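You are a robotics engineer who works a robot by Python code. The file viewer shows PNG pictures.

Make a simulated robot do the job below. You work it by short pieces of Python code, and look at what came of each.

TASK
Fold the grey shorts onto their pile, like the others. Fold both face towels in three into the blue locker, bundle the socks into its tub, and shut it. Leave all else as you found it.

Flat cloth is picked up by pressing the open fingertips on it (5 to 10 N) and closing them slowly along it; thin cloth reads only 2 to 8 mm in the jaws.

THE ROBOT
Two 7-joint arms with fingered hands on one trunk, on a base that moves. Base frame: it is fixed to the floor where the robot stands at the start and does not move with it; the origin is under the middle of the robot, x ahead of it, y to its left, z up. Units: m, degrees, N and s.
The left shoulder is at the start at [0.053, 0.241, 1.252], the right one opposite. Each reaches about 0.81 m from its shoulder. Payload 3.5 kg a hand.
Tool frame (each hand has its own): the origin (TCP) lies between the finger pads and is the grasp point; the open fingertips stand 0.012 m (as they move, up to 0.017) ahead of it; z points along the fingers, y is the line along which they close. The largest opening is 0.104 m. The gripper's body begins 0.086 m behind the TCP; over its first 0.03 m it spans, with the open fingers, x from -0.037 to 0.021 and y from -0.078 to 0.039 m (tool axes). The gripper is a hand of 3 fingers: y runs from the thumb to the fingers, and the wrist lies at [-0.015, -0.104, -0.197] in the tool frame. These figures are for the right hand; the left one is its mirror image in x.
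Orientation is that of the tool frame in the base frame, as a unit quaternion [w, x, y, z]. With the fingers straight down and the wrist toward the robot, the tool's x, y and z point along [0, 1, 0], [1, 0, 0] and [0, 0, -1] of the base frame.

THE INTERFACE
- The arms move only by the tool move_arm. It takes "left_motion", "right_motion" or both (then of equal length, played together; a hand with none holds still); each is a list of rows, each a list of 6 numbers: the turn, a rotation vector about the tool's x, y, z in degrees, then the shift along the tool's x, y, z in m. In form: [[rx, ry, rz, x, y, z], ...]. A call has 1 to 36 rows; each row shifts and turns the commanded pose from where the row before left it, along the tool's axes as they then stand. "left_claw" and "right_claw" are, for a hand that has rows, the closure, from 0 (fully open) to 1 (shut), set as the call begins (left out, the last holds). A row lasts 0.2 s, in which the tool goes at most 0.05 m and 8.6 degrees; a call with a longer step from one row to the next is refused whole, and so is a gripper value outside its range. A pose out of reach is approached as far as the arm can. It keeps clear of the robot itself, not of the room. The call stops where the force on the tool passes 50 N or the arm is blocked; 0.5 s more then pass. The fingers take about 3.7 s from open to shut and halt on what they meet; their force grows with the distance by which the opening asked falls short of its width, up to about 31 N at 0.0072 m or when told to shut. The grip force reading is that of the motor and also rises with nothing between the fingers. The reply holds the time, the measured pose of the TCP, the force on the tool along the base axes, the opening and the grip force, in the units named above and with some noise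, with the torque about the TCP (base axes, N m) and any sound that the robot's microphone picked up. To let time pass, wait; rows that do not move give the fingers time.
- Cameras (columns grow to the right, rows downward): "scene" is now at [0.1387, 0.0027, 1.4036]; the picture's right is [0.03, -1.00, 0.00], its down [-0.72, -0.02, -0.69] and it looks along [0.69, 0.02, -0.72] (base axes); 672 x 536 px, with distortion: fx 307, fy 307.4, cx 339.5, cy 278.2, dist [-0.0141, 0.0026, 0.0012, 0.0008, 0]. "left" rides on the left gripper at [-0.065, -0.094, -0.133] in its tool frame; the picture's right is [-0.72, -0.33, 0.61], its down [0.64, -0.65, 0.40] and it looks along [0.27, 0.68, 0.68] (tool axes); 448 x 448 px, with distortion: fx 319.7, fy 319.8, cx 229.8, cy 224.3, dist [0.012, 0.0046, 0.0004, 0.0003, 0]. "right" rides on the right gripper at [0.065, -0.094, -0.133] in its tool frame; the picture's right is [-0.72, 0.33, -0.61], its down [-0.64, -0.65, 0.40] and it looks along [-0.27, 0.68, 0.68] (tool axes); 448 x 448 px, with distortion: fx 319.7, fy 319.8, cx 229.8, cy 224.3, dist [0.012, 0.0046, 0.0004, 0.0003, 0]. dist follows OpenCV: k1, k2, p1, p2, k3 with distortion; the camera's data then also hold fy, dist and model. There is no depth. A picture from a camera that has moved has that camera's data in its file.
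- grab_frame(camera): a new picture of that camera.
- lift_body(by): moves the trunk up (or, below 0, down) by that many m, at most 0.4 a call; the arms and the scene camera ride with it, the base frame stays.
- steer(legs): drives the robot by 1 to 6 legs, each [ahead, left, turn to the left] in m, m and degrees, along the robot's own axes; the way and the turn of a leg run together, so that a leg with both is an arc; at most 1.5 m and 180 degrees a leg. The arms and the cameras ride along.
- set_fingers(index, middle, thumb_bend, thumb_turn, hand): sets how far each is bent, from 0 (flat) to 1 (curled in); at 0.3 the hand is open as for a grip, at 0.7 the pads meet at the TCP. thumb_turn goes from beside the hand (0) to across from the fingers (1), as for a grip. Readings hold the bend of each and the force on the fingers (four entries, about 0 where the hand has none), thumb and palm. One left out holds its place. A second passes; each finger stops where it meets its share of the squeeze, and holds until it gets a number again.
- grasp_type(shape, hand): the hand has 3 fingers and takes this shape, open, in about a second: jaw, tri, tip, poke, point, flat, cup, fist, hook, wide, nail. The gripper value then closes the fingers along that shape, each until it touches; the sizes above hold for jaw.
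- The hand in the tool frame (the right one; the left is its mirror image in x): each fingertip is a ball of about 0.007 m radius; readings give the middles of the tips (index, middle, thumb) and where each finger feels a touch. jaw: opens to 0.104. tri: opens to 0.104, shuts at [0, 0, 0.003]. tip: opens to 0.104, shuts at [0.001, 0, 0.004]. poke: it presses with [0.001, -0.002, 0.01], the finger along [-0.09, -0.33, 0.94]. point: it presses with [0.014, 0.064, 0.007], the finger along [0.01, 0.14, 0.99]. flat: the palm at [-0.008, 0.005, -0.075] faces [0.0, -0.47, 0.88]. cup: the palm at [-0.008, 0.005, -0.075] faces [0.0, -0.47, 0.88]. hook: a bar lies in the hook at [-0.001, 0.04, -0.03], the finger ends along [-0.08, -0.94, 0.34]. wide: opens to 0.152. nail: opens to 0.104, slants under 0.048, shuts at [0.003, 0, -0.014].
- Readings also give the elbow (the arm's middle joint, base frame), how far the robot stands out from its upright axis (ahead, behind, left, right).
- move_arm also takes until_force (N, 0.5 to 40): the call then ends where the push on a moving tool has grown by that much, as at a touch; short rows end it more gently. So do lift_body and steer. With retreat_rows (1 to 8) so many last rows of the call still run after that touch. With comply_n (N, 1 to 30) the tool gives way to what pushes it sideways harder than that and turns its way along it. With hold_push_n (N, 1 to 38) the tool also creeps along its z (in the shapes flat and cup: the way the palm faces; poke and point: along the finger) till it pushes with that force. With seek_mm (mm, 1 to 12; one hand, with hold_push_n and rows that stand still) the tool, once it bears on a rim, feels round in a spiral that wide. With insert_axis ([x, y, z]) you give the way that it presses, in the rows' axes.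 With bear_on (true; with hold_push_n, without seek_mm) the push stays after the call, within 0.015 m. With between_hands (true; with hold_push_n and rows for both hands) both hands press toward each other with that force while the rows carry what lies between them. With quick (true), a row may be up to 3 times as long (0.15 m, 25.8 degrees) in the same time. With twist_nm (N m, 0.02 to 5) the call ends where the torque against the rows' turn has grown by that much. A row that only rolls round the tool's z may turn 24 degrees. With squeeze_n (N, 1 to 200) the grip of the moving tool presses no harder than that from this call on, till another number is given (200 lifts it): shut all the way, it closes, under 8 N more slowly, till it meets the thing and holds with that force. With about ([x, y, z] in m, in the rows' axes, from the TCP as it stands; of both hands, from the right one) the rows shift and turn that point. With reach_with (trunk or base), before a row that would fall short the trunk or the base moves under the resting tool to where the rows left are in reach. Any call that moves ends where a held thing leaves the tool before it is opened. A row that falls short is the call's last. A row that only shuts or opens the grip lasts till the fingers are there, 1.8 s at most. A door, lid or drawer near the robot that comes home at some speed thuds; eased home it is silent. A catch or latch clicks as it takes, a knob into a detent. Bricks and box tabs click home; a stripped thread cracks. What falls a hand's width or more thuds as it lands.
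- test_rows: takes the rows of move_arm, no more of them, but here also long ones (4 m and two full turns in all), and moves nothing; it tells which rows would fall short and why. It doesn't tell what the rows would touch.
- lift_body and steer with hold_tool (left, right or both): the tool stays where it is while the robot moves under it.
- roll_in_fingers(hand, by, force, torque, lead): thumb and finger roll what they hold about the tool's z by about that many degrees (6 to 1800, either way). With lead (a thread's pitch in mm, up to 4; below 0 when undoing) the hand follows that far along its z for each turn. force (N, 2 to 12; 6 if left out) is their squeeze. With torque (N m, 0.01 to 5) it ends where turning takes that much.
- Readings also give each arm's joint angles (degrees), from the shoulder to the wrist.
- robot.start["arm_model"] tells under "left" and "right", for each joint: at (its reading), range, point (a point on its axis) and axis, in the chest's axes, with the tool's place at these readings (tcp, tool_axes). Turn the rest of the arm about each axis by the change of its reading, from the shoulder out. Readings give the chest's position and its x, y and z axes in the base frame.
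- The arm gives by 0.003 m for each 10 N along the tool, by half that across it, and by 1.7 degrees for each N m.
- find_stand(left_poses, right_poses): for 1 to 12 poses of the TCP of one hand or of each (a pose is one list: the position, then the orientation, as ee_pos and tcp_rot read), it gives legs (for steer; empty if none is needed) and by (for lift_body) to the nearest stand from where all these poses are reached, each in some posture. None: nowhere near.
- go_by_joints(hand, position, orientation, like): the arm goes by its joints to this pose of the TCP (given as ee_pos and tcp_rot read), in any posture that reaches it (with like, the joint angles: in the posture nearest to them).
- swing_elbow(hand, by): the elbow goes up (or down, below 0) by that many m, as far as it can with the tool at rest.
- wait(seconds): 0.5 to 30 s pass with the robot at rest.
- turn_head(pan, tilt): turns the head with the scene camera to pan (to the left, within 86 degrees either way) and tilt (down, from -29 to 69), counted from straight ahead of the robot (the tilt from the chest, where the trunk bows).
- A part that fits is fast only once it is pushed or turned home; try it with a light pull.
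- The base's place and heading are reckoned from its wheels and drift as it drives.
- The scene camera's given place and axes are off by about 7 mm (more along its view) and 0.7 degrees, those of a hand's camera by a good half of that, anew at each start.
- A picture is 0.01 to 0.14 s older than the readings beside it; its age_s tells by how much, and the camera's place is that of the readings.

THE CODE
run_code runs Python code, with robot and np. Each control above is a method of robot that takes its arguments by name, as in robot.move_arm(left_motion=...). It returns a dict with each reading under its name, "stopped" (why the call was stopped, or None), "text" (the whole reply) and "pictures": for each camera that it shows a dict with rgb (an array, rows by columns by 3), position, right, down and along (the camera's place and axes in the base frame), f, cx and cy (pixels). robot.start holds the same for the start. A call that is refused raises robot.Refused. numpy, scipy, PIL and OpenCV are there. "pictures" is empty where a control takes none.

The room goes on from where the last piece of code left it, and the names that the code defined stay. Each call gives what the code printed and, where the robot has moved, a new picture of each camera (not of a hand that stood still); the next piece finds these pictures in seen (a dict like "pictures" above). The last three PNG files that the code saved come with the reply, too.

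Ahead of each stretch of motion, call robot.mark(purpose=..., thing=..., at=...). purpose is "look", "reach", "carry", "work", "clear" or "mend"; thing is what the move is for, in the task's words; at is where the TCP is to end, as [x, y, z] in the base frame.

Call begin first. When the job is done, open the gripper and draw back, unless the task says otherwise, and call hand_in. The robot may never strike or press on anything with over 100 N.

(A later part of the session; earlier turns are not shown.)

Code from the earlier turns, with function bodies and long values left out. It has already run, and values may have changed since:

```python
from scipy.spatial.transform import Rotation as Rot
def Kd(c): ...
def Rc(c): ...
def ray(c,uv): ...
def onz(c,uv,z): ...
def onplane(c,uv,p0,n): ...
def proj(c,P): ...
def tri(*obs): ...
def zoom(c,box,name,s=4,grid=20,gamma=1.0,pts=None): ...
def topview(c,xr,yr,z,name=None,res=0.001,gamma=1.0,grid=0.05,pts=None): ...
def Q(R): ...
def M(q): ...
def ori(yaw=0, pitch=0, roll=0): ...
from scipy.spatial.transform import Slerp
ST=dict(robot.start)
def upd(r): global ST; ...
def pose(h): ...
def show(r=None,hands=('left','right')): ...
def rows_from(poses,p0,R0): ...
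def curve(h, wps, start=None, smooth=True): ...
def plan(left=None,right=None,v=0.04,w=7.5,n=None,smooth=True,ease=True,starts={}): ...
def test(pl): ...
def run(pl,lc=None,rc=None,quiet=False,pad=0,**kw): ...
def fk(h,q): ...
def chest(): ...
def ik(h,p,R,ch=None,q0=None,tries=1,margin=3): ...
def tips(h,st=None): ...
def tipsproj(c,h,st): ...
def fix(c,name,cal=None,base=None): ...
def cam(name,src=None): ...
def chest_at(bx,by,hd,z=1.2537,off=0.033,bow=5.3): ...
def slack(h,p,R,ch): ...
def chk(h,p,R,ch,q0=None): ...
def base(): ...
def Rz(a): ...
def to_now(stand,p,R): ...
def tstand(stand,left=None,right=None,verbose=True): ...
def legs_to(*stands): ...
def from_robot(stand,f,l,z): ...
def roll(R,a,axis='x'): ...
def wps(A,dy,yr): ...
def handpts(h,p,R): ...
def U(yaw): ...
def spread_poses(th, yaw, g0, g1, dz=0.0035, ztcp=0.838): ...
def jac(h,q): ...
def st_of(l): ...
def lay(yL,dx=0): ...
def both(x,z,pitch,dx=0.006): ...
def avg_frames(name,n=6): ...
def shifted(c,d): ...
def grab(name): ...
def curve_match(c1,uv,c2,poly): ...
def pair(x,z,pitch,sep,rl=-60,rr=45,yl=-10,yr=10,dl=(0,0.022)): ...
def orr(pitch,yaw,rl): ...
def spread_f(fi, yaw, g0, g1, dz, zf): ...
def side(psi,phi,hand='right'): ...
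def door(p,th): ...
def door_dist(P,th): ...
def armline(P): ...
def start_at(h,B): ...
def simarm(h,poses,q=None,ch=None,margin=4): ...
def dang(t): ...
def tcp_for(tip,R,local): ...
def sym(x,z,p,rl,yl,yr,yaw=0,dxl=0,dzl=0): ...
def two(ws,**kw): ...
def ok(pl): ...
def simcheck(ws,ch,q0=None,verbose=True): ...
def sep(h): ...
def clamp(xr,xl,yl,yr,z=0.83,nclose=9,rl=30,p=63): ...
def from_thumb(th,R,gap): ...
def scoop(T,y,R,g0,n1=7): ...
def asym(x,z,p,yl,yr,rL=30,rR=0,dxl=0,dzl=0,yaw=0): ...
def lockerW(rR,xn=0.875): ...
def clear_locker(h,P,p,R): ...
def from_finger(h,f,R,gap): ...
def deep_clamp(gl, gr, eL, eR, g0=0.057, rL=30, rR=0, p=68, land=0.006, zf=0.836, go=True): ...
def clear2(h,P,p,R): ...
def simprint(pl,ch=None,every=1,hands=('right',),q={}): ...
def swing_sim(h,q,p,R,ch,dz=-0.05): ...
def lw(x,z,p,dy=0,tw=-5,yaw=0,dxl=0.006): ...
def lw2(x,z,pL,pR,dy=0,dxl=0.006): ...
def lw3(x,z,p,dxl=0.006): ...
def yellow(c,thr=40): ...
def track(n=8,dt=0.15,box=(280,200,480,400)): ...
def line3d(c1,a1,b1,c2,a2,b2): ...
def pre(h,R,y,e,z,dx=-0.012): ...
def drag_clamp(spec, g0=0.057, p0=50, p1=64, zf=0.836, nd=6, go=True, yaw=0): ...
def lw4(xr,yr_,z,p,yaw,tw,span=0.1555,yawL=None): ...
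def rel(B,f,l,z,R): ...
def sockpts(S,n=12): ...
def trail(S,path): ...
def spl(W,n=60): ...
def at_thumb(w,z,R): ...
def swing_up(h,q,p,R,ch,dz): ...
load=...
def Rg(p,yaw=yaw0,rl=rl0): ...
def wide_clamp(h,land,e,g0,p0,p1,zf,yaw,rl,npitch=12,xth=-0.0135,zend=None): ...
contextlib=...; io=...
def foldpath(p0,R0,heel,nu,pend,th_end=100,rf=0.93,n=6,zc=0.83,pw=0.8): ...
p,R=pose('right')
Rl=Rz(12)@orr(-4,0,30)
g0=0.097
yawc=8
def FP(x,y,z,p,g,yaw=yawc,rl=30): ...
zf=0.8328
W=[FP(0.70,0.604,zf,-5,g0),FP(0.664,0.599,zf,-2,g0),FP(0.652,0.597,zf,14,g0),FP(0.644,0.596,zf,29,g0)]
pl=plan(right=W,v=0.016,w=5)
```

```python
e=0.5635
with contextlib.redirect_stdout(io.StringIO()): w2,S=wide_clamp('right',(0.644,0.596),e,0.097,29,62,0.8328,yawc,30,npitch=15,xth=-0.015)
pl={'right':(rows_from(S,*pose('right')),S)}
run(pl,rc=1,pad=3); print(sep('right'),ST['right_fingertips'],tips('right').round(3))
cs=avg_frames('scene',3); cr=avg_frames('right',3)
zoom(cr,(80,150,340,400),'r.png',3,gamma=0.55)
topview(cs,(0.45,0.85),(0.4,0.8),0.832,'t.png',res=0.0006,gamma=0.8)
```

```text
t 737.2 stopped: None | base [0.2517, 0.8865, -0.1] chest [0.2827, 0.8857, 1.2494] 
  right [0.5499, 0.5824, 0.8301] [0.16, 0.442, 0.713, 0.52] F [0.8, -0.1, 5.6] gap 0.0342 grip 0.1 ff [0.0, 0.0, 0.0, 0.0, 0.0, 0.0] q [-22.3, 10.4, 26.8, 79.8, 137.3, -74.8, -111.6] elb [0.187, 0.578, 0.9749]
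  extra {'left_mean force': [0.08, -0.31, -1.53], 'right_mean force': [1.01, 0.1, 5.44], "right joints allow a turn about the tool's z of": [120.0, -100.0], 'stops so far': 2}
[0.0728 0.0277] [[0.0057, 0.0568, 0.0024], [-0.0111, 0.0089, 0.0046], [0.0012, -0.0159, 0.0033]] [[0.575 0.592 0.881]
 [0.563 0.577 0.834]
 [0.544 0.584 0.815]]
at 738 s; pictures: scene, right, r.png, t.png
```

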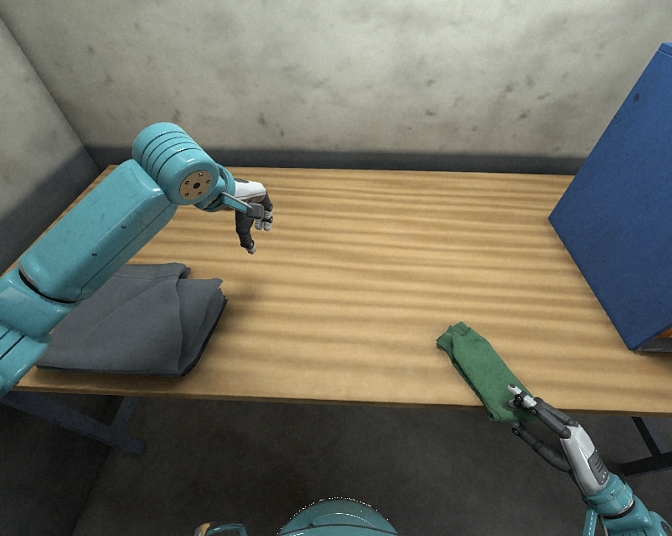

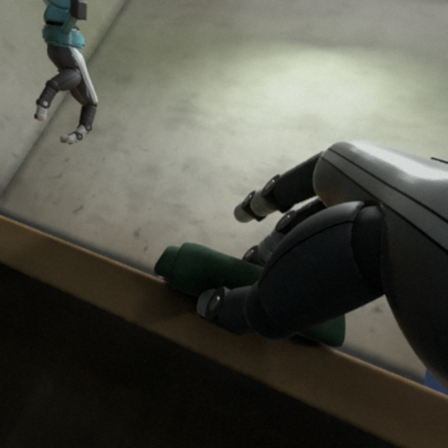

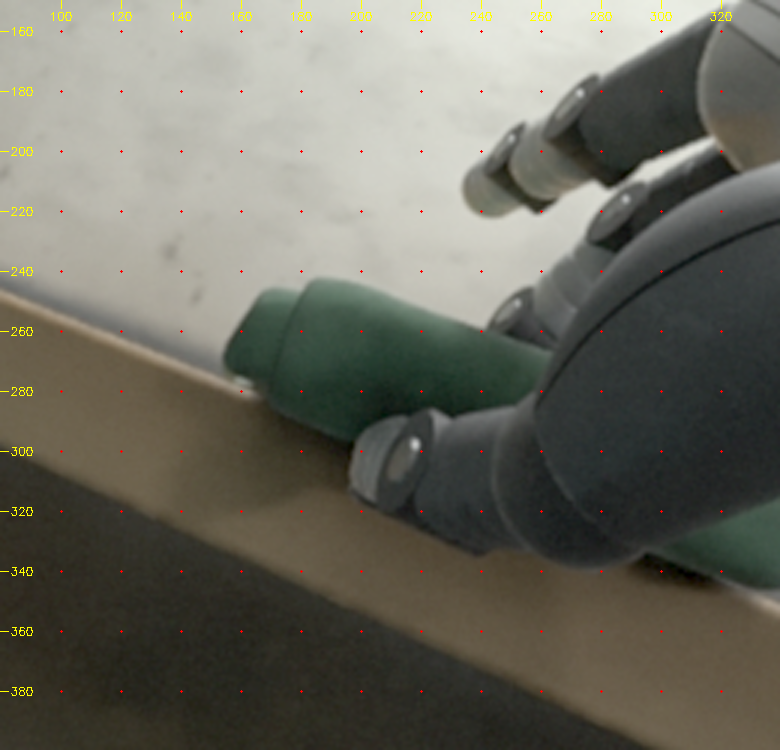

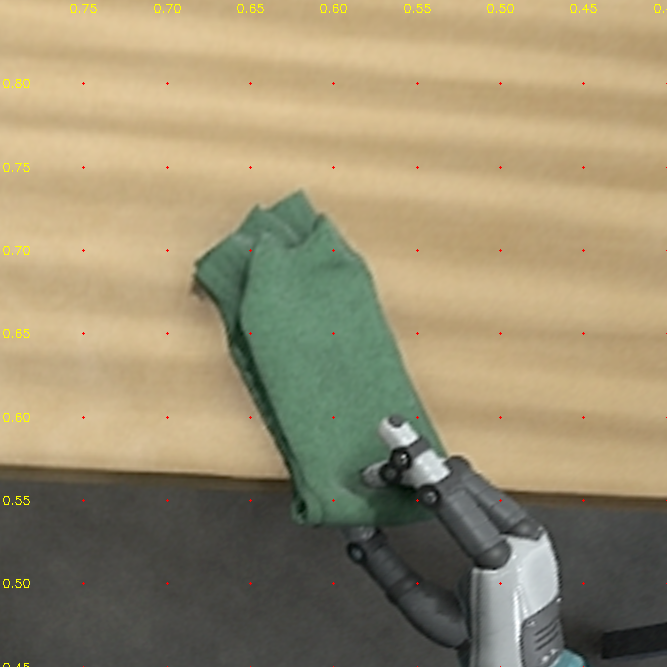

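```python
print(ST['text'][:1500])
r=upd(robot.move_arm(right_motion=[[0]*6]*10,right_claw=1)); show(r,hands=('right',)); print(sep('right'),ST['right_fingertips'],ST['right_bend'])
```

```text
time: 737.2
left_ee_pos: [0.814, 1.0266, 1.0074]
left_tcp_rot: [-0.001, 0.779, 0.627, 0.003]
left_force: [0.1, -0.4, -1.6]
left_mean force: [0.08, -0.31, -1.53]
left_torque: [0.01, -0.11, 0.04]
left_finger_gap: 0.0462
left_grip_force: 0.2
left_shape: jaw
left_bend: [0.52, 0.52, 0.52, 1.0]
left_finger forces: [0.1, 0.1, 0.0, 0.0, 0.0, 0.1]
left_fingertips: [[-0.0064, 0.0299, 0.0041], [0.011, 0.03, 0.0039], [0.0002, -0.0309, 0.0036]]
left_joint angles: [59.3, 28.8, -47.5, 99.7, 37.0, -85.1, 35.7]
left_elbow: [0.537, 1.252, 1.101]
right_ee_pos: [0.5499, 0.5824, 0.8301]
right_tcp_rot: [0.16, 0.442, 0.713, 0.52]
right_force: [0.8, -0.1, 5.6]
right_mean force: [1.01, 0.1, 5.44]
right_torque: [-0.26, 0.3, 0.09]
right_finger_gap: 0.0342
right_grip_force: 0.1
right_shape: jaw
right_bend: [0.32, 0.67, 0.64, 1.0]
right_finger forces: [0.0, 0.0, 0.0, 0.0, 0.0, 0.0]
right_fingertips: [[0.0057, 0.0568, 0.0024], [-0.0111, 0.0089, 0.0046], [0.0012, -0.0159, 0.0033]]
right_joint angles: [-22.3, 10.4, 26.8, 79.8, 137.3, -74.8, -111.6]
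right_elbow: [0.187, 0.578, 0.9749]
right joints allow a turn about the tool's z of: [120.0, -100.0]
trunk travel left (down, up): [-0.343, 0.411]
robot x, y, heading: [0.2517, 0.8865, -0.1]
stands out: [0.63, 0.24, 0.44, 0.5]
chest position: [0.2827, 0.8857, 1.2494]
chest axes: [[0.9955, -0.0025, -0.0951], [0.0025, 1.0, -0.0001], [0.0951, -0.0002, 0.9955]]
head pan, tilt: [-0.1, 49.9]
stops so far: 2
t 739.7 stopped: None | base [0.2517, 0.8865, -0.1] chest [0.2827, 0.8858, 1.2494] 
  right [0.5505, 0.5823, 0.8312] [0.162, 0.441, 0.713, 0.52] F [1.8, -0.2, 8.2] gap 0.0003 grip 30.9 ff [0.0, 0.0, 0.1, 0.0, 0.0, 0.1] q [-22.2, 10.4, 26.8, 79.9, 137.3, -74.9, -111.7] elb [0.188, 0.578, 0.975]
  extra {'left_mean force': [0.1, -0.33, -1.55], 'right_mean force': [1.18, -0.08, 6.1], "right joints allow a turn about the tool's z of": [120.0, -100.0], 'stops so far': 2}
[0.0177 0.0244] [[0.005, 0.0312, 0.0049], [-0.013, 0.0091, 0.0077], [0.0081, 0.0155, -0.0027]] [0.51, 0.65, 0.7, 1.0]
at 740 s; pictures: scene, right
```

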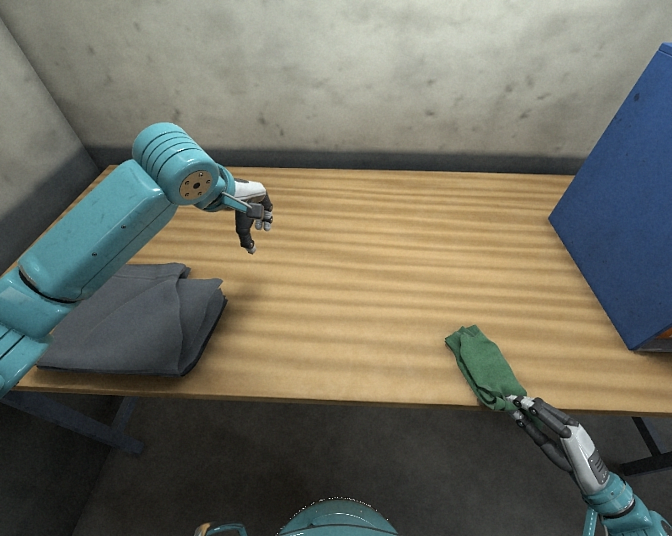

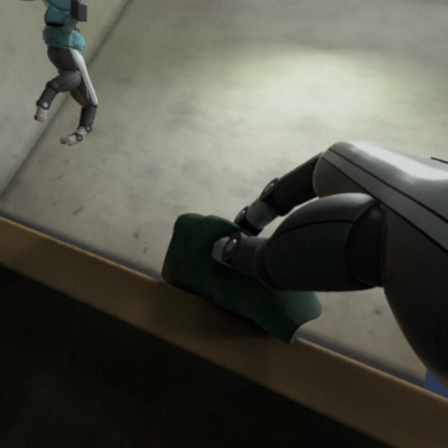

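```python
cs=avg_frames('scene',5); cr=avg_frames('right',6); T=tips('right'); print(T.round(3))
zoom(cr,(130,150,350,370),'r.png',4,gamma=0.45,pts=proj(cr,T))
zoom(cs,(430,310,590,450),'s.png',6,gamma=0.8,pts=proj(cs,T))
```

```text
[[0.565 0.591 0.858]
 [0.567 0.577 0.833]
 [0.551 0.588 0.848]]
at 743 s; pictures: r.png, s.png
```

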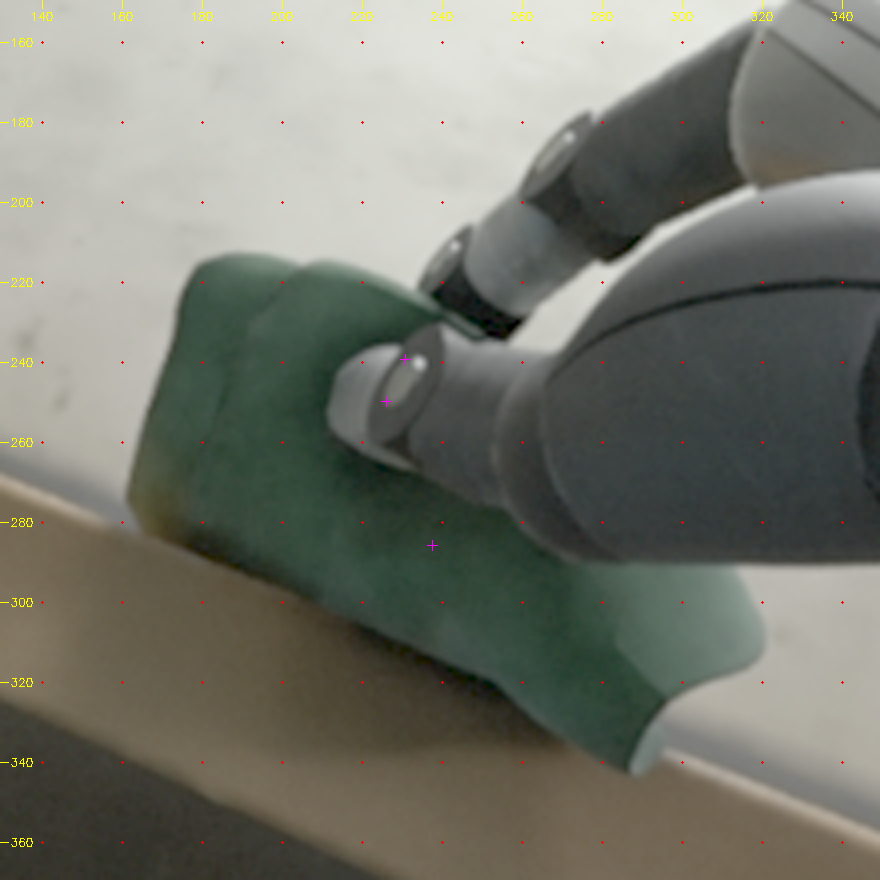

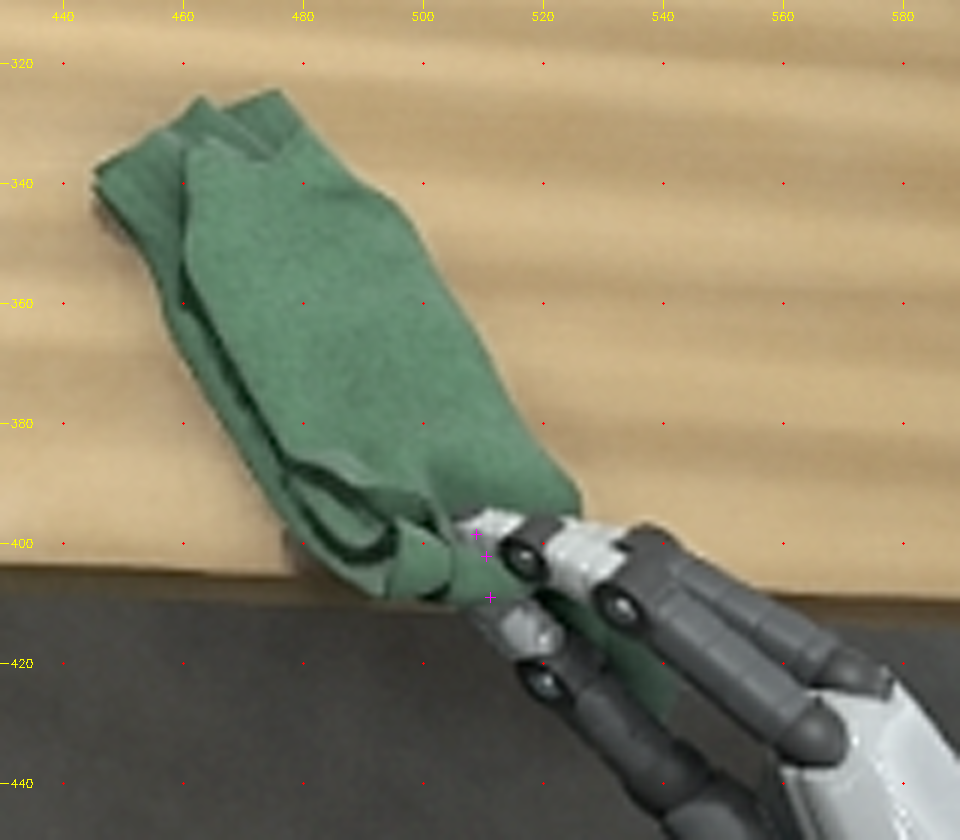

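```python
p,R0=pose('right'); padt=np.array([0.0065,0.023,0.001]); nu=13
a=np.array([-np.sin(np.radians(nu)),np.cos(np.radians(nu)),0])
def PP(x,y,z,th):
    R=Rot.from_rotvec(a*np.radians(th)).as_matrix()@R0; return (np.array([x,y,z])-R@padt,R)
W=[PP(0.534,0.584,0.874,10),PP(0.553,0.588,0.905,36),PP(0.602,0.599,0.910,66),PP(0.652,0.611,0.874,93)]
for f in W: print(f[0].round(3),round(slack('right',*f,chest()),3))
pl=plan(right=W,v=0.016,w=6)
if ok(pl):
    robot.mark(purpose='work',thing='socks',at=W[-1][0].tolist())
    run(pl,pad=2); print(sep('right'),tips('right').round(3))
    cs=avg_frames('scene',3); cr=avg_frames('right',3)
    zoom(cs,(420,290,580,430),'s.png',6,gamma=0.8); zoom(cr,(80,150,380,448),'r.png',3,gamma=0.6)
```

```text
[0.523 0.576 0.854] 0.429
[0.535 0.578 0.893] 0.329
[0.581 0.588 0.91 ] 0.311
[0.633 0.601 0.884] 0.407
18 rows: every row is in reach
t 746.9 stopped: None | base [0.2517, 0.8865, -0.1] chest [0.2831, 0.8856, 1.248] 
  right [0.633, 0.6011, 0.8822] [-0.324, 0.643, 0.69, -0.07] F [-1.1, 0.8, 1.3] gap 0.0003 grip 30.4 ff [0.1, 0.1, 0.0, 0.1, 0.0, 0.1] q [-64.5, 125.2, 27.9, 102.6, 120.3, -29.1, 20.6] elb [0.484, 0.406, 1.285]
  extra {'left_mean force': [0.02, -0.04, -1.63], 'right_mean force': [-0.69, 0.71, 1.31], "right joints allow a turn about the tool's z of": [60.0, 0.0], 'stops so far': 2}
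[0.0168 0.0319] [[0.657 0.612 0.865]
 [0.626 0.59  0.882]
 [0.65  0.612 0.88 ]]
at 748 s; pictures: scene, right, s.png, r.png
```

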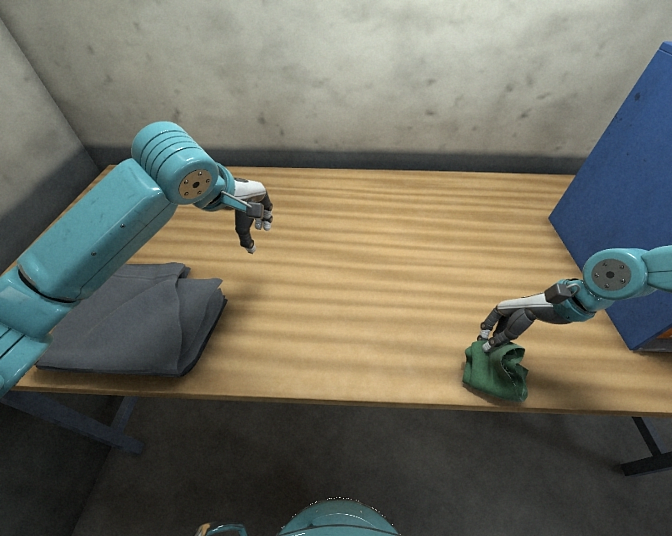

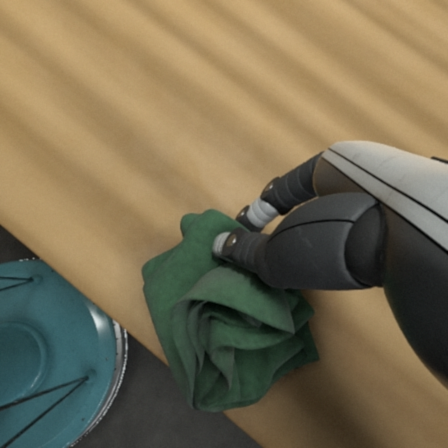

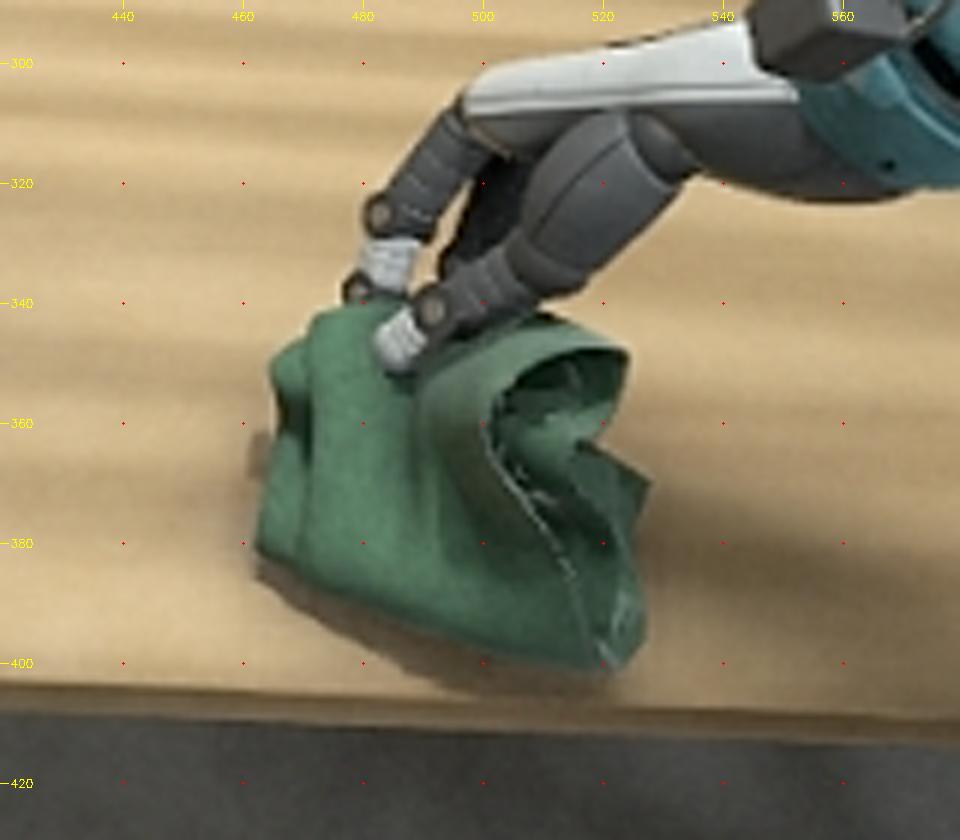

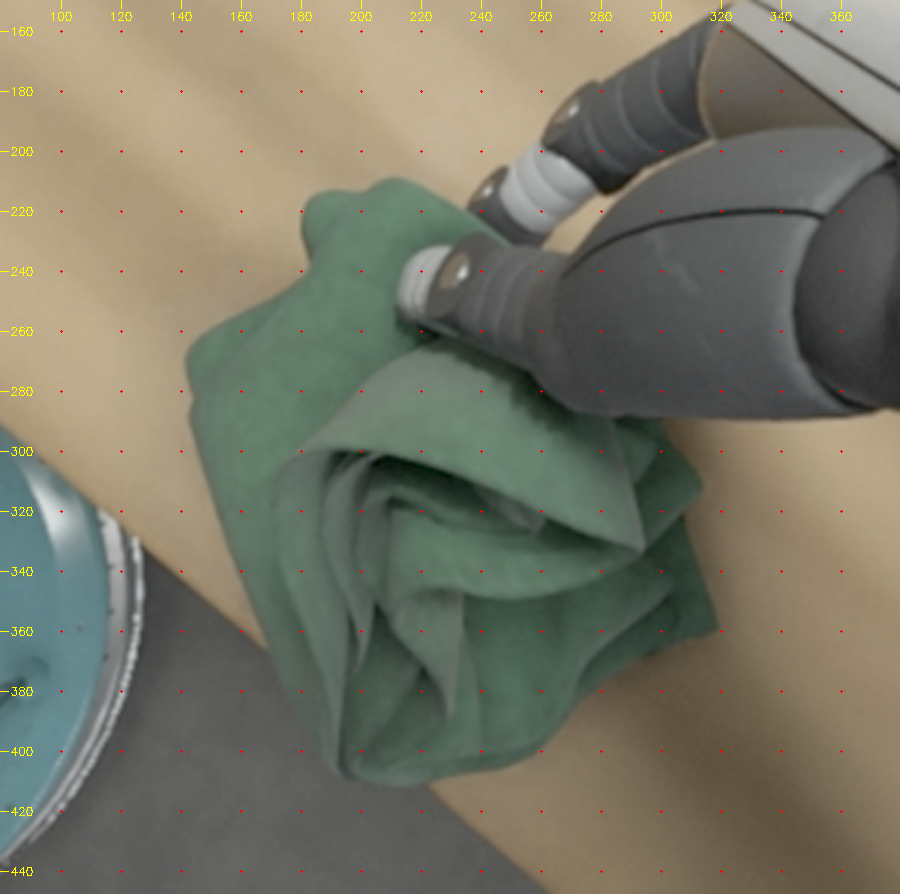

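```python
p,R=pose('right')
robot.mark(purpose='clear',thing='socks',at=[0.67,0.60,0.93])
pl1=plan(right=[(p+[0.004,0.001,-0.004],R)],n=9,ease=False)
W=[(p+[0.025,0.002,0.008],R),(p+[0.038,-0.004,0.05],R)]
pl2=plan(right=[(p+[0.004,0.001,-0.004],R)]+W,v=0.016)
if ok(pl2):
    run(pl1,rc=0.5); print(ST['right_fingertips'])
    run(plan(right=W,v=0.014),pad=1)
    cs=avg_frames('scene',3); cr=avg_frames('right',3)
    zoom(cs,(420,290,580,430),'s.png',6,gamma=0.8); zoom(cr,(80,200,380,448),'r.png',3,gamma=0.6)
```

```text
6 rows: every row is in reach
t 750.7 stopped: None | base [0.2517, 0.8865, -0.1] chest [0.2831, 0.8856, 1.2482] 
  right [0.6374, 0.6024, 0.8789] [-0.323, 0.643, 0.69, -0.071] F [-1.0, 0.8, 1.4] gap 0.0526 grip 0.1 ff [0.0, 0.0, 0.0, 0.1, 0.0, 0.0] q [-64.7, 127.2, 26.6, 101.3, 123.9, -27.8, 18.2] elb [0.492, 0.412, 1.287]
  extra {"right joints allow a turn about the tool's z of": [60.0, 0.0], 'stops so far': 2}
[[0.0057, 0.0332, 0.0045], [-0.0112, 0.033, 0.0039], [0.0002, -0.0337, 0.0037]]
t 752.3 stopped: None | base [0.2517, 0.8865, -0.1] chest [0.283, 0.8856, 1.2482] 
  right [0.6703, 0.5971, 0.932] [-0.323, 0.643, 0.69, -0.071] F [-1.0, 1.2, 1.2] gap 0.0526 grip 0.2 ff [0.0, 0.0, 0.0, 0.1, 0.0, 0.1] q [-59.3, 126.7, 30.7, 97.6, 127.6, -38.3, 16.8] elb [0.486, 0.412, 1.306]
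  extra {"right joints allow a turn about the tool's z of": [70.0, -30.0], 'stops so far': 2}
at 752 s; pictures: scene, right, s.png, r.png
```

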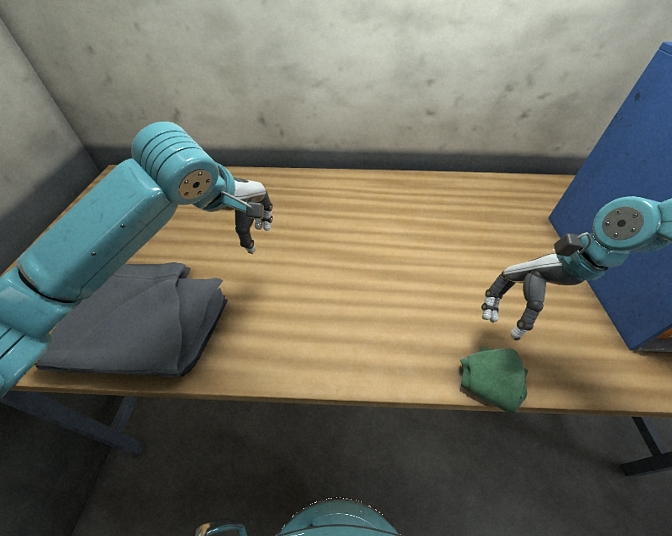

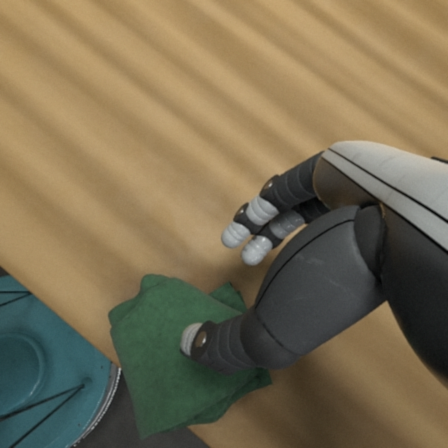

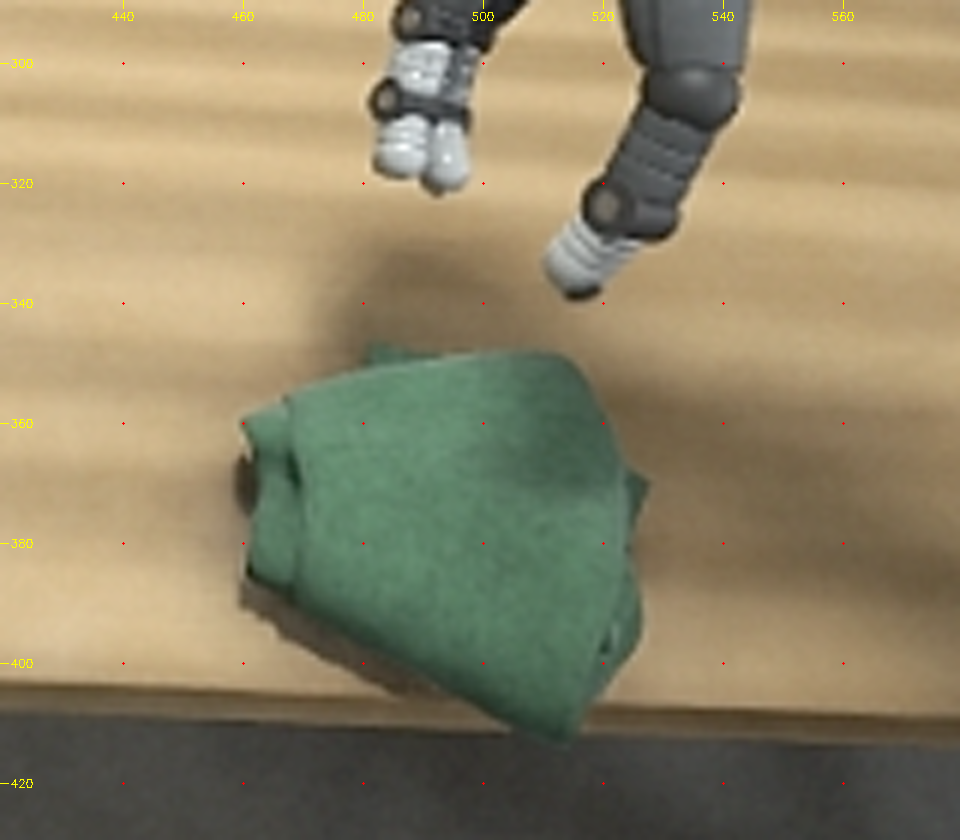

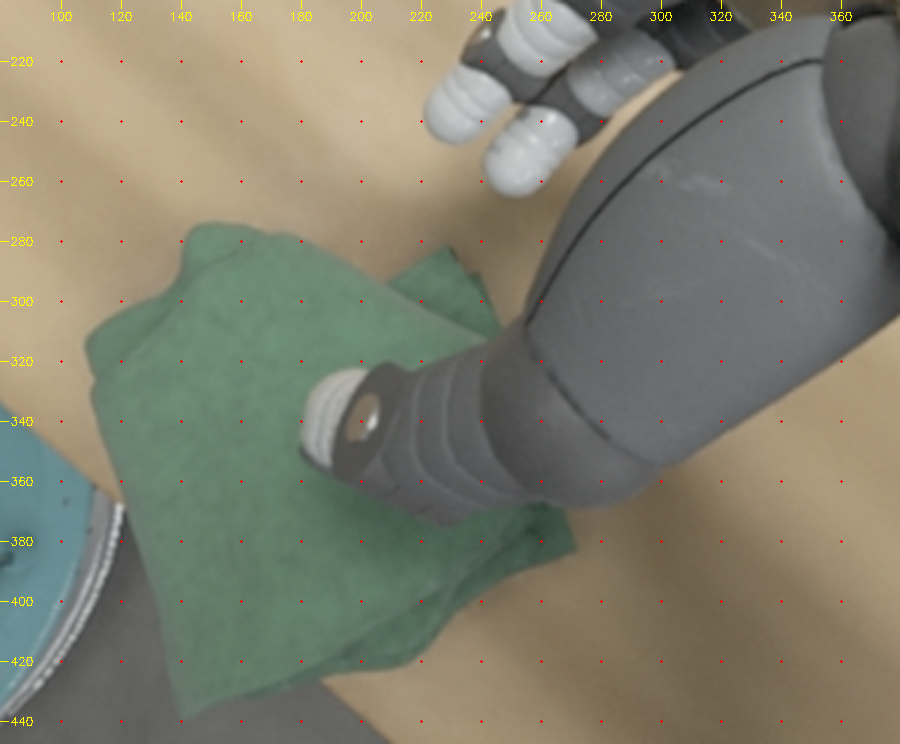

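```python
print('NR',tri((cs,(514,413)),(cr,(141,439))))
print('NL',tri((cs,(461,384)),(cr,(108,315))))
print('FL',tri((cs,(460,360)),(cr,(146,275))))
print('bottom far corner',tri((cs,(481,347)),(cr,(230,282))),'right',tri((cs,(527.5,370)),(cr,(272,383))))
topview(cs,(0.5,0.75),(0.5,0.75),0.848,'t.png',res=0.0004,gamma=0.8,grid=0.02)
print([onz(cr,uv,0.8206).round(4) for uv in [(81,335),(186,427)]])
```

```text
NR (array([0.5467, 0.5807, 0.8396]), [[0.9, 0.4], [-0.4, -2.2]])
NL (array([0.5994, 0.6576, 0.836 ]), [[0.3, 0.3], [-0.1, -0.9]])
FL (array([0.6423, 0.651 , 0.8442]), [[0.1, 0.1], [-0.0, -0.4]])
bottom far corner (array([0.6789, 0.592 , 0.8235]), [[0.3, 0.2], [-0.1, -0.9]]) right (array([0.6313, 0.5146, 0.8198]), [[0.3, 0.1], [-0.3, -0.7]])
[array([0.5703, 0.668 , 0.8206]), array([0.5643, 0.5538, 0.8206])]
at 752 s; pictures: t.png
```

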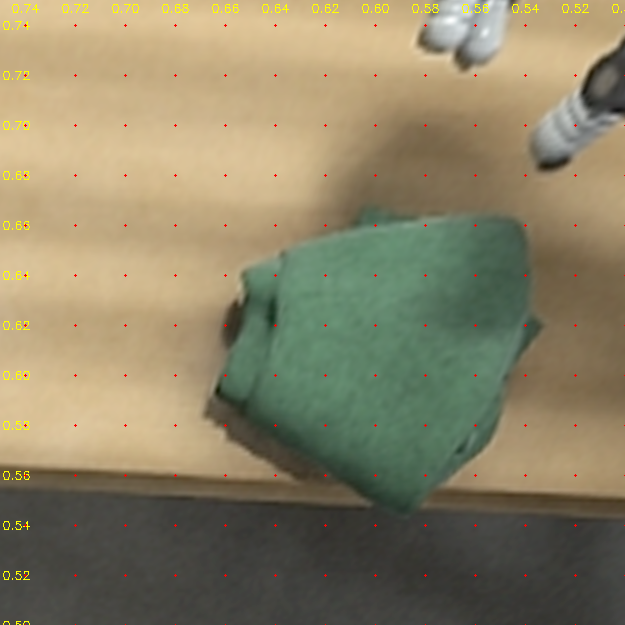

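```python
e=0.5665; yawb=-10
w,S=wide_clamp('right',(0.604,0.598),e,0.068,48,64,0.838,yawb,0,npitch=8,xth=-0.0145)
Rpre=Rz(yawb)@orr(36,0,0); ppre=np.array([0.585,0.60,0.955])
print(slack('right',ppre,Rpre,chest()),[round(slack('right',*x,chest()),3) for x in w+[S[-1]]])
for seed in ([0,25,-40,125,-40,-50,60],[-10,10,-10,120,20,-30,-10]):
    q=simarm('right',[(ppre,Rpre)]*3,q=seed)[-1][0]; print(q.round())
    pl=plan(right=w+S[2::3]+[S[-1]]+[(np.array([0.59,0.60,0.885]),Rz(yawb)@orr(55,0,0))],v=0.025,w=7,starts={'right':(ppre,Rpre)})
    _=simprint(pl,every=3,q={'right':q})
```

```text
land thumb [0.549 0.608 0.777]
1 finger [0.6   0.588 0.838] thumb [0.552 0.607 0.779]
3 finger [0.589 0.589 0.838] thumb [0.552 0.607 0.785]
5 finger [0.58  0.591 0.838] thumb [0.552 0.607 0.792]
7 finger [0.571 0.593 0.838] thumb [0.552 0.607 0.8  ]
9 finger [0.565 0.594 0.838] thumb [0.552 0.607 0.809]
11 finger [0.56  0.595 0.838] thumb [0.552 0.607 0.819]
13 finger [0.557 0.595 0.838] thumb [0.552 0.607 0.825]
0.21168257307788227 [np.float64(0.334), np.float64(0.368), np.float64(0.386), np.float64(0.422)]
[-14.  55. -39. 125. -57. -60. 102.]
right 0 [0.577 0.602 0.946] elb [0.258 0.394 1.083] wr [0.395 0.615 0.979] clr [0.673 9.    9.   ] [-16.  60. -43. 133. -59. -68. 102.]
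right 3 [0.554 0.607 0.877] elb [0.232 0.407 1.072] wr [0.341 0.629 0.94 ] clr [0.69 9.   9.  ] [-22.  56. -49. 128. -81. -73. 111.]
right 6 [0.574 0.603 0.81 ] elb [0.238 0.439 1.034] wr [0.358 0.626 0.863] clr [0.72 9.   9.  ] [-16.  47. -51. 108. -87. -69. 122.]
right 9 [0.553 0.607 0.841] elb [0.228 0.45  1.027] wr [0.33  0.631 0.839] clr [0.733 9.    9.   ] [ -17.   45.  -53.  102. -104.  -81.  129.]
right 12 [0.59  0.6   0.885] elb [0.242 0.419 1.054] wr [0.369 0.624 0.913] clr [0.7 9.  9. ] [-17.  53. -48. 120. -88. -72. 117.]
[-33.  14.  -0. 128. -39. -24.  53.]
right 0 [0.577 0.602 0.946] elb [0.121 0.551 1.023] wr [0.391 0.617 0.991] clr [0.826 9.    9.   ] [-39.  19.  -3. 136. -47. -29.  62.]
right 3 [0.554 0.607 0.877] elb [0.098 0.729 1.039] wr [0.341 0.629 0.94 ] clr [0.838 9.    9.   ] [-44. -18.  14. 128. -60.  14.  58.]
right 6 [0.574 0.603 0.81 ] elb [0.141 0.733 1.005] wr [0.358 0.626 0.864] clr [0.833 9.    9.   ] [-34. -19.  20. 108. -42.  25.  37.]
right 9 [0.553 0.607 0.841] elb [0.134 0.734 1.01 ] wr [0.33  0.631 0.839] clr [0.845 9.    9.   ] [-35. -19.  20. 102. -25.  45.  22.]
right 12 [0.59  0.6   0.885] elb [0.122 0.711 1.012] wr [0.369 0.624 0.913] clr [0.831 9.    9.   ] [-37. -14.  14. 120. -31.  19.  29.]
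at 752 s; pictures: none, as the robot has not moved
```

```python
B2=np.array([0.165,0.73,-2.0]); B=base()
ppre=np.array([0.575,0.605,0.95]); Rpre=Rz(yawb)@orr(38,0,0)
c2=chest_at(*B2); print([round(slack('right',*x,c2),3) for x in [(ppre,Rpre)]+w+[S[-1]]])
pn,Rn=to_now(B2,ppre,Rpre); print(pn)
q=simarm('right',[(pn,Rn)]*3,q=[0,20,-40,125,-35,-55,55])[-1][0]; print(q.round())
robot.mark(purpose='reach',thing='sock bundle',at=[0.56,0.605,0.83])
r=upd(robot.go_by_joints(hand='right',position=pn.tolist(),orientation=list(Q(Rn)),like=q.tolist())); show(r,hands=('right',))
r=upd(robot.steer(legs=legs_to(B2))); show(r)
cs=avg_frames('scene',4); cr=avg_frames('right',4)
topview(cs,(0.5,0.75),(0.5,0.75),0.848,'t.png',res=0.0004,gamma=0.8,grid=0.02)
zoom(cr,(0,250,448,448),'r.png',2,gamma=0.6)
```

```text
[np.float64(0.3), np.float64(0.388), np.float64(0.421), np.float64(0.438), np.float64(0.465)]
[0.6656 0.7752 0.95  ]
[ -4.  12. -43. 130. -56. -66.  53.]
t 757.0 stopped: None | base [0.2517, 0.8865, -0.1] chest [0.2829, 0.8856, 1.249] 
  right [0.6653, 0.7756, 0.9499] [0.245, 0.716, 0.618, 0.213] F [1.3, -1.0, 1.1] gap 0.0526 grip 0.0 ff [0.0, 0.0, 0.1, 0.1, 0.1, 0.0] q [-3.9, 11.5, -42.9, 130.0, -55.9, -65.6, 52.7] elb [0.274, 0.604, 0.948]
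  extra {'stops so far': 2}
t 758.8 stopped: None | base [0.1654, 0.7305, -2.3] chest [0.197, 0.7294, 1.249] 
  left [0.7329, 0.8519, 1.0077] [0.0, 0.79, 0.614, 0.003] F [-0.3, 0.0, -1.6] gap 0.0462 grip 0.1 ff [0.1, 0.1, 0.1, 0.0, 0.1, 0.0] q [59.3, 28.8, -47.5, 99.7, 37.0, -85.2, 35.7] elb [0.464, 1.088, 1.101]
  right [0.5755, 0.6055, 0.9499] [0.249, 0.725, 0.607, 0.21] F [1.3, -1.2, 1.1] gap 0.0526 grip 0.0 ff [0.0, 0.0, 0.0, 0.0, 0.1, 0.1] q [-3.9, 11.6, -42.9, 130.1, -55.8, -65.6, 52.6] elb [0.178, 0.448, 0.948]
  extra {'stops so far': 2}
at 759 s; pictures: scene, right, left, t.png, r.png
```

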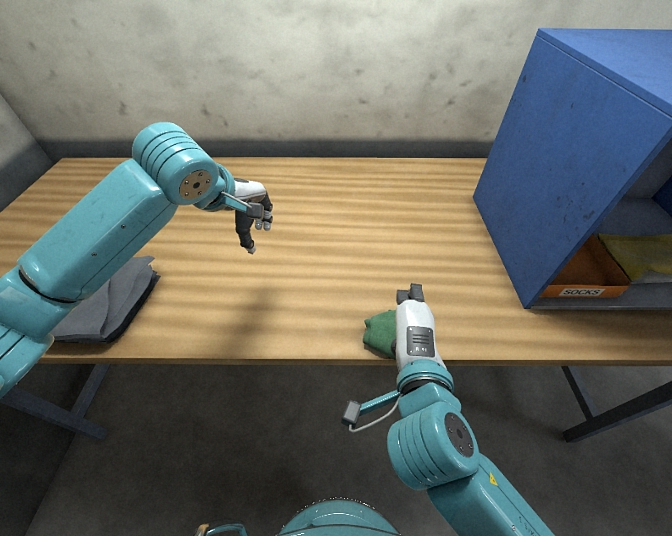

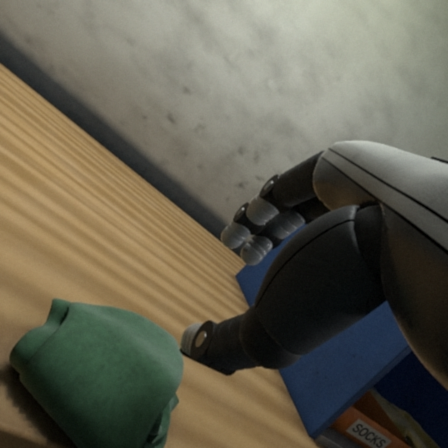

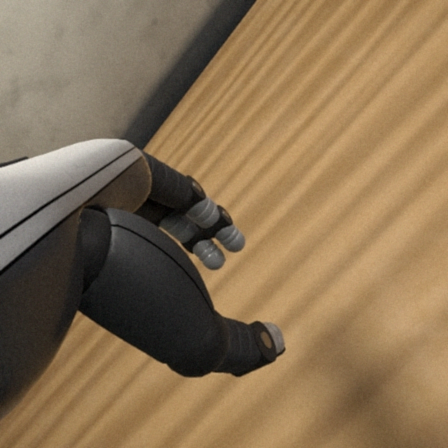

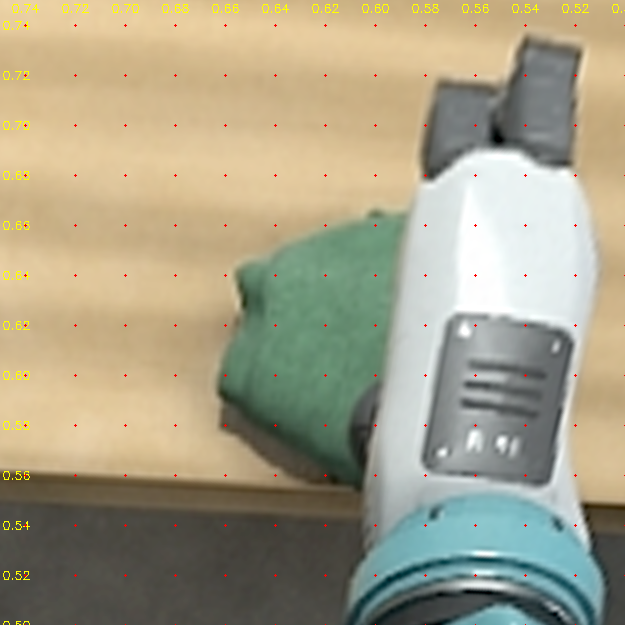

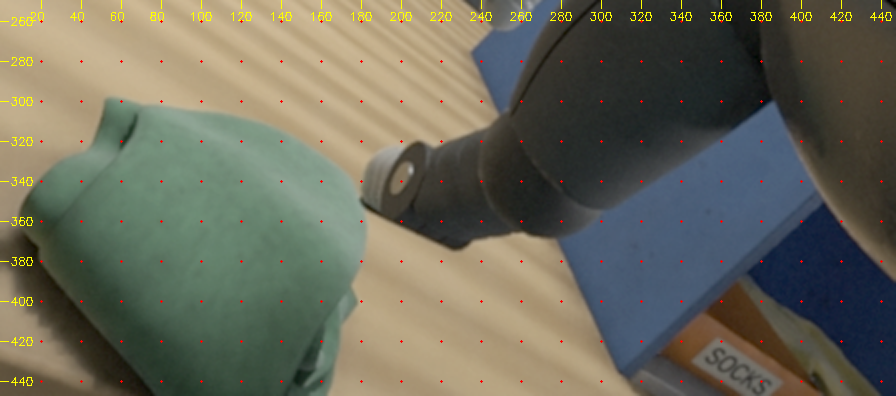

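```python
F0={h:(np.array(ST[h+'_force']),np.array(ST[h+'_torque'])) for h in ('left','right')}
with contextlib.redirect_stdout(io.StringIO()): w,S=wide_clamp('right',(0.605,0.600),0.567,0.068,48,64,0.838,yawb,0,npitch=8,xth=-0.0145)
w0=(w[0][0]+[-0.004,0,0.022],w[0][1])
pl=plan(right=[w0]+w[1:],v=0.018,w=6)
if ok(pl):
    run(pl,rc=0.346,pad=2); load('right'); print(tips('right').round(3))
```

```text
10 rows: every row is in reach
t 761.7 stopped: None | base [0.1651, 0.73, -2.3] chest [0.1965, 0.7295, 1.2491] 
  right [0.5742, 0.6053, 0.8124] [0.316, 0.701, 0.584, 0.263] F [0.1, -1.4, 7.4] gap 0.0683 grip 0.1 ff [0.1, 0.0, 0.0, 0.1, 0.1, 0.0] q [-4.9, 13.5, -46.7, 95.0, -91.1, -55.9, 101.3] elb [0.172, 0.44, 0.95]
  extra {'left_mean force': [-0.59, -0.15, -1.38], 'right_mean force': [-0.19, -1.25, 7.09], "right joints allow a turn about the tool's z of": [40.0, -300.0], 'stops so far': 2}
right Fz 6.3 load centre x,y (tool) [-0.0029  0.0311] tips z [0.8418 0.8415 0.7793]
[[0.606 0.605 0.842]
 [0.603 0.589 0.842]
 [0.55  0.61  0.779]]
at 762 s; pictures: scene, right
```

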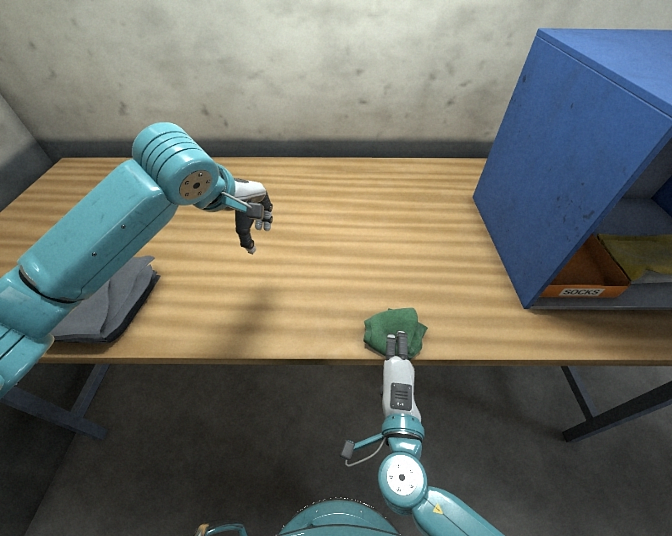

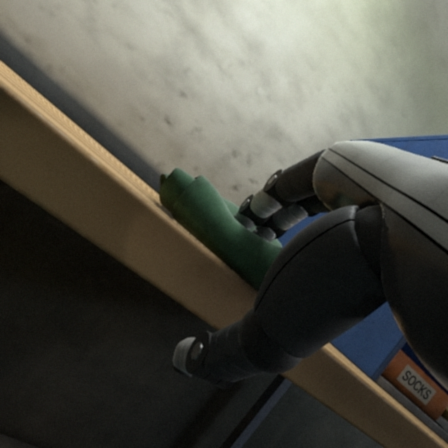

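```python
def FB(x,z,p,g):
    R=Rz(yawb)@orr(p,0,0); lat=Rz(yawb)@[0,-0.011,0]
    return (from_finger('right',np.array([x,0.600+(0.605-x)*0.176,z])+lat,R,g),R)
pl=plan(right=[FB(0.573,0.843,62,0.068)],v=0.012,w=5)
run(pl,quiet=True)
S=[FB(0.573-0.011*min(i/10,1),0.8435,62,max(0.068-0.0056*i,0.010)) for i in range(1,13)]
pl={'right':(rows_from(S,*pose('right')),S)}
run(pl,rc=1,pad=3); print(sep('right'),ST['right_fingertips'],tips('right').round(3))
cs=avg_frames('scene',3); cr=avg_frames('right',3)
zoom(cr,(80,150,380,400),'r.png',3,gamma=0.5); zoom(cs,(340,290,460,400),'s.png',6,gamma=0.8)
```

```text
t 766.2 stopped: None | base [0.1651, 0.73, -2.3] chest [0.1969, 0.7295, 1.249] 
  right [0.5514, 0.6095, 0.8331] [0.393, 0.656, 0.555, 0.327] F [1.5, -0.7, 2.8] gap 0.0255 grip 0.0 ff [0.0, 0.0, 0.0, 0.1, 0.2, 0.0] q [-4.7, 15.1, -52.5, 89.5, -107.6, -66.3, 114.3] elb [0.171, 0.433, 0.952]
  extra {'left_mean force': [-0.65, -0.14, -1.34], 'right_mean force': [1.68, -0.78, 2.98], "right joints allow a turn about the tool's z of": [40.0, -270.0], 'stops so far': 2}
[0.0564 0.0298] [[0.0064, 0.0416, 0.0037], [-0.0106, 0.0132, 0.0058], [0.0002, -0.0145, 0.0037]] [[0.575 0.612 0.868]
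 [0.561 0.597 0.842]
 [0.548 0.61  0.819]]
at 767 s; pictures: scene, right, r.png, s.png
```

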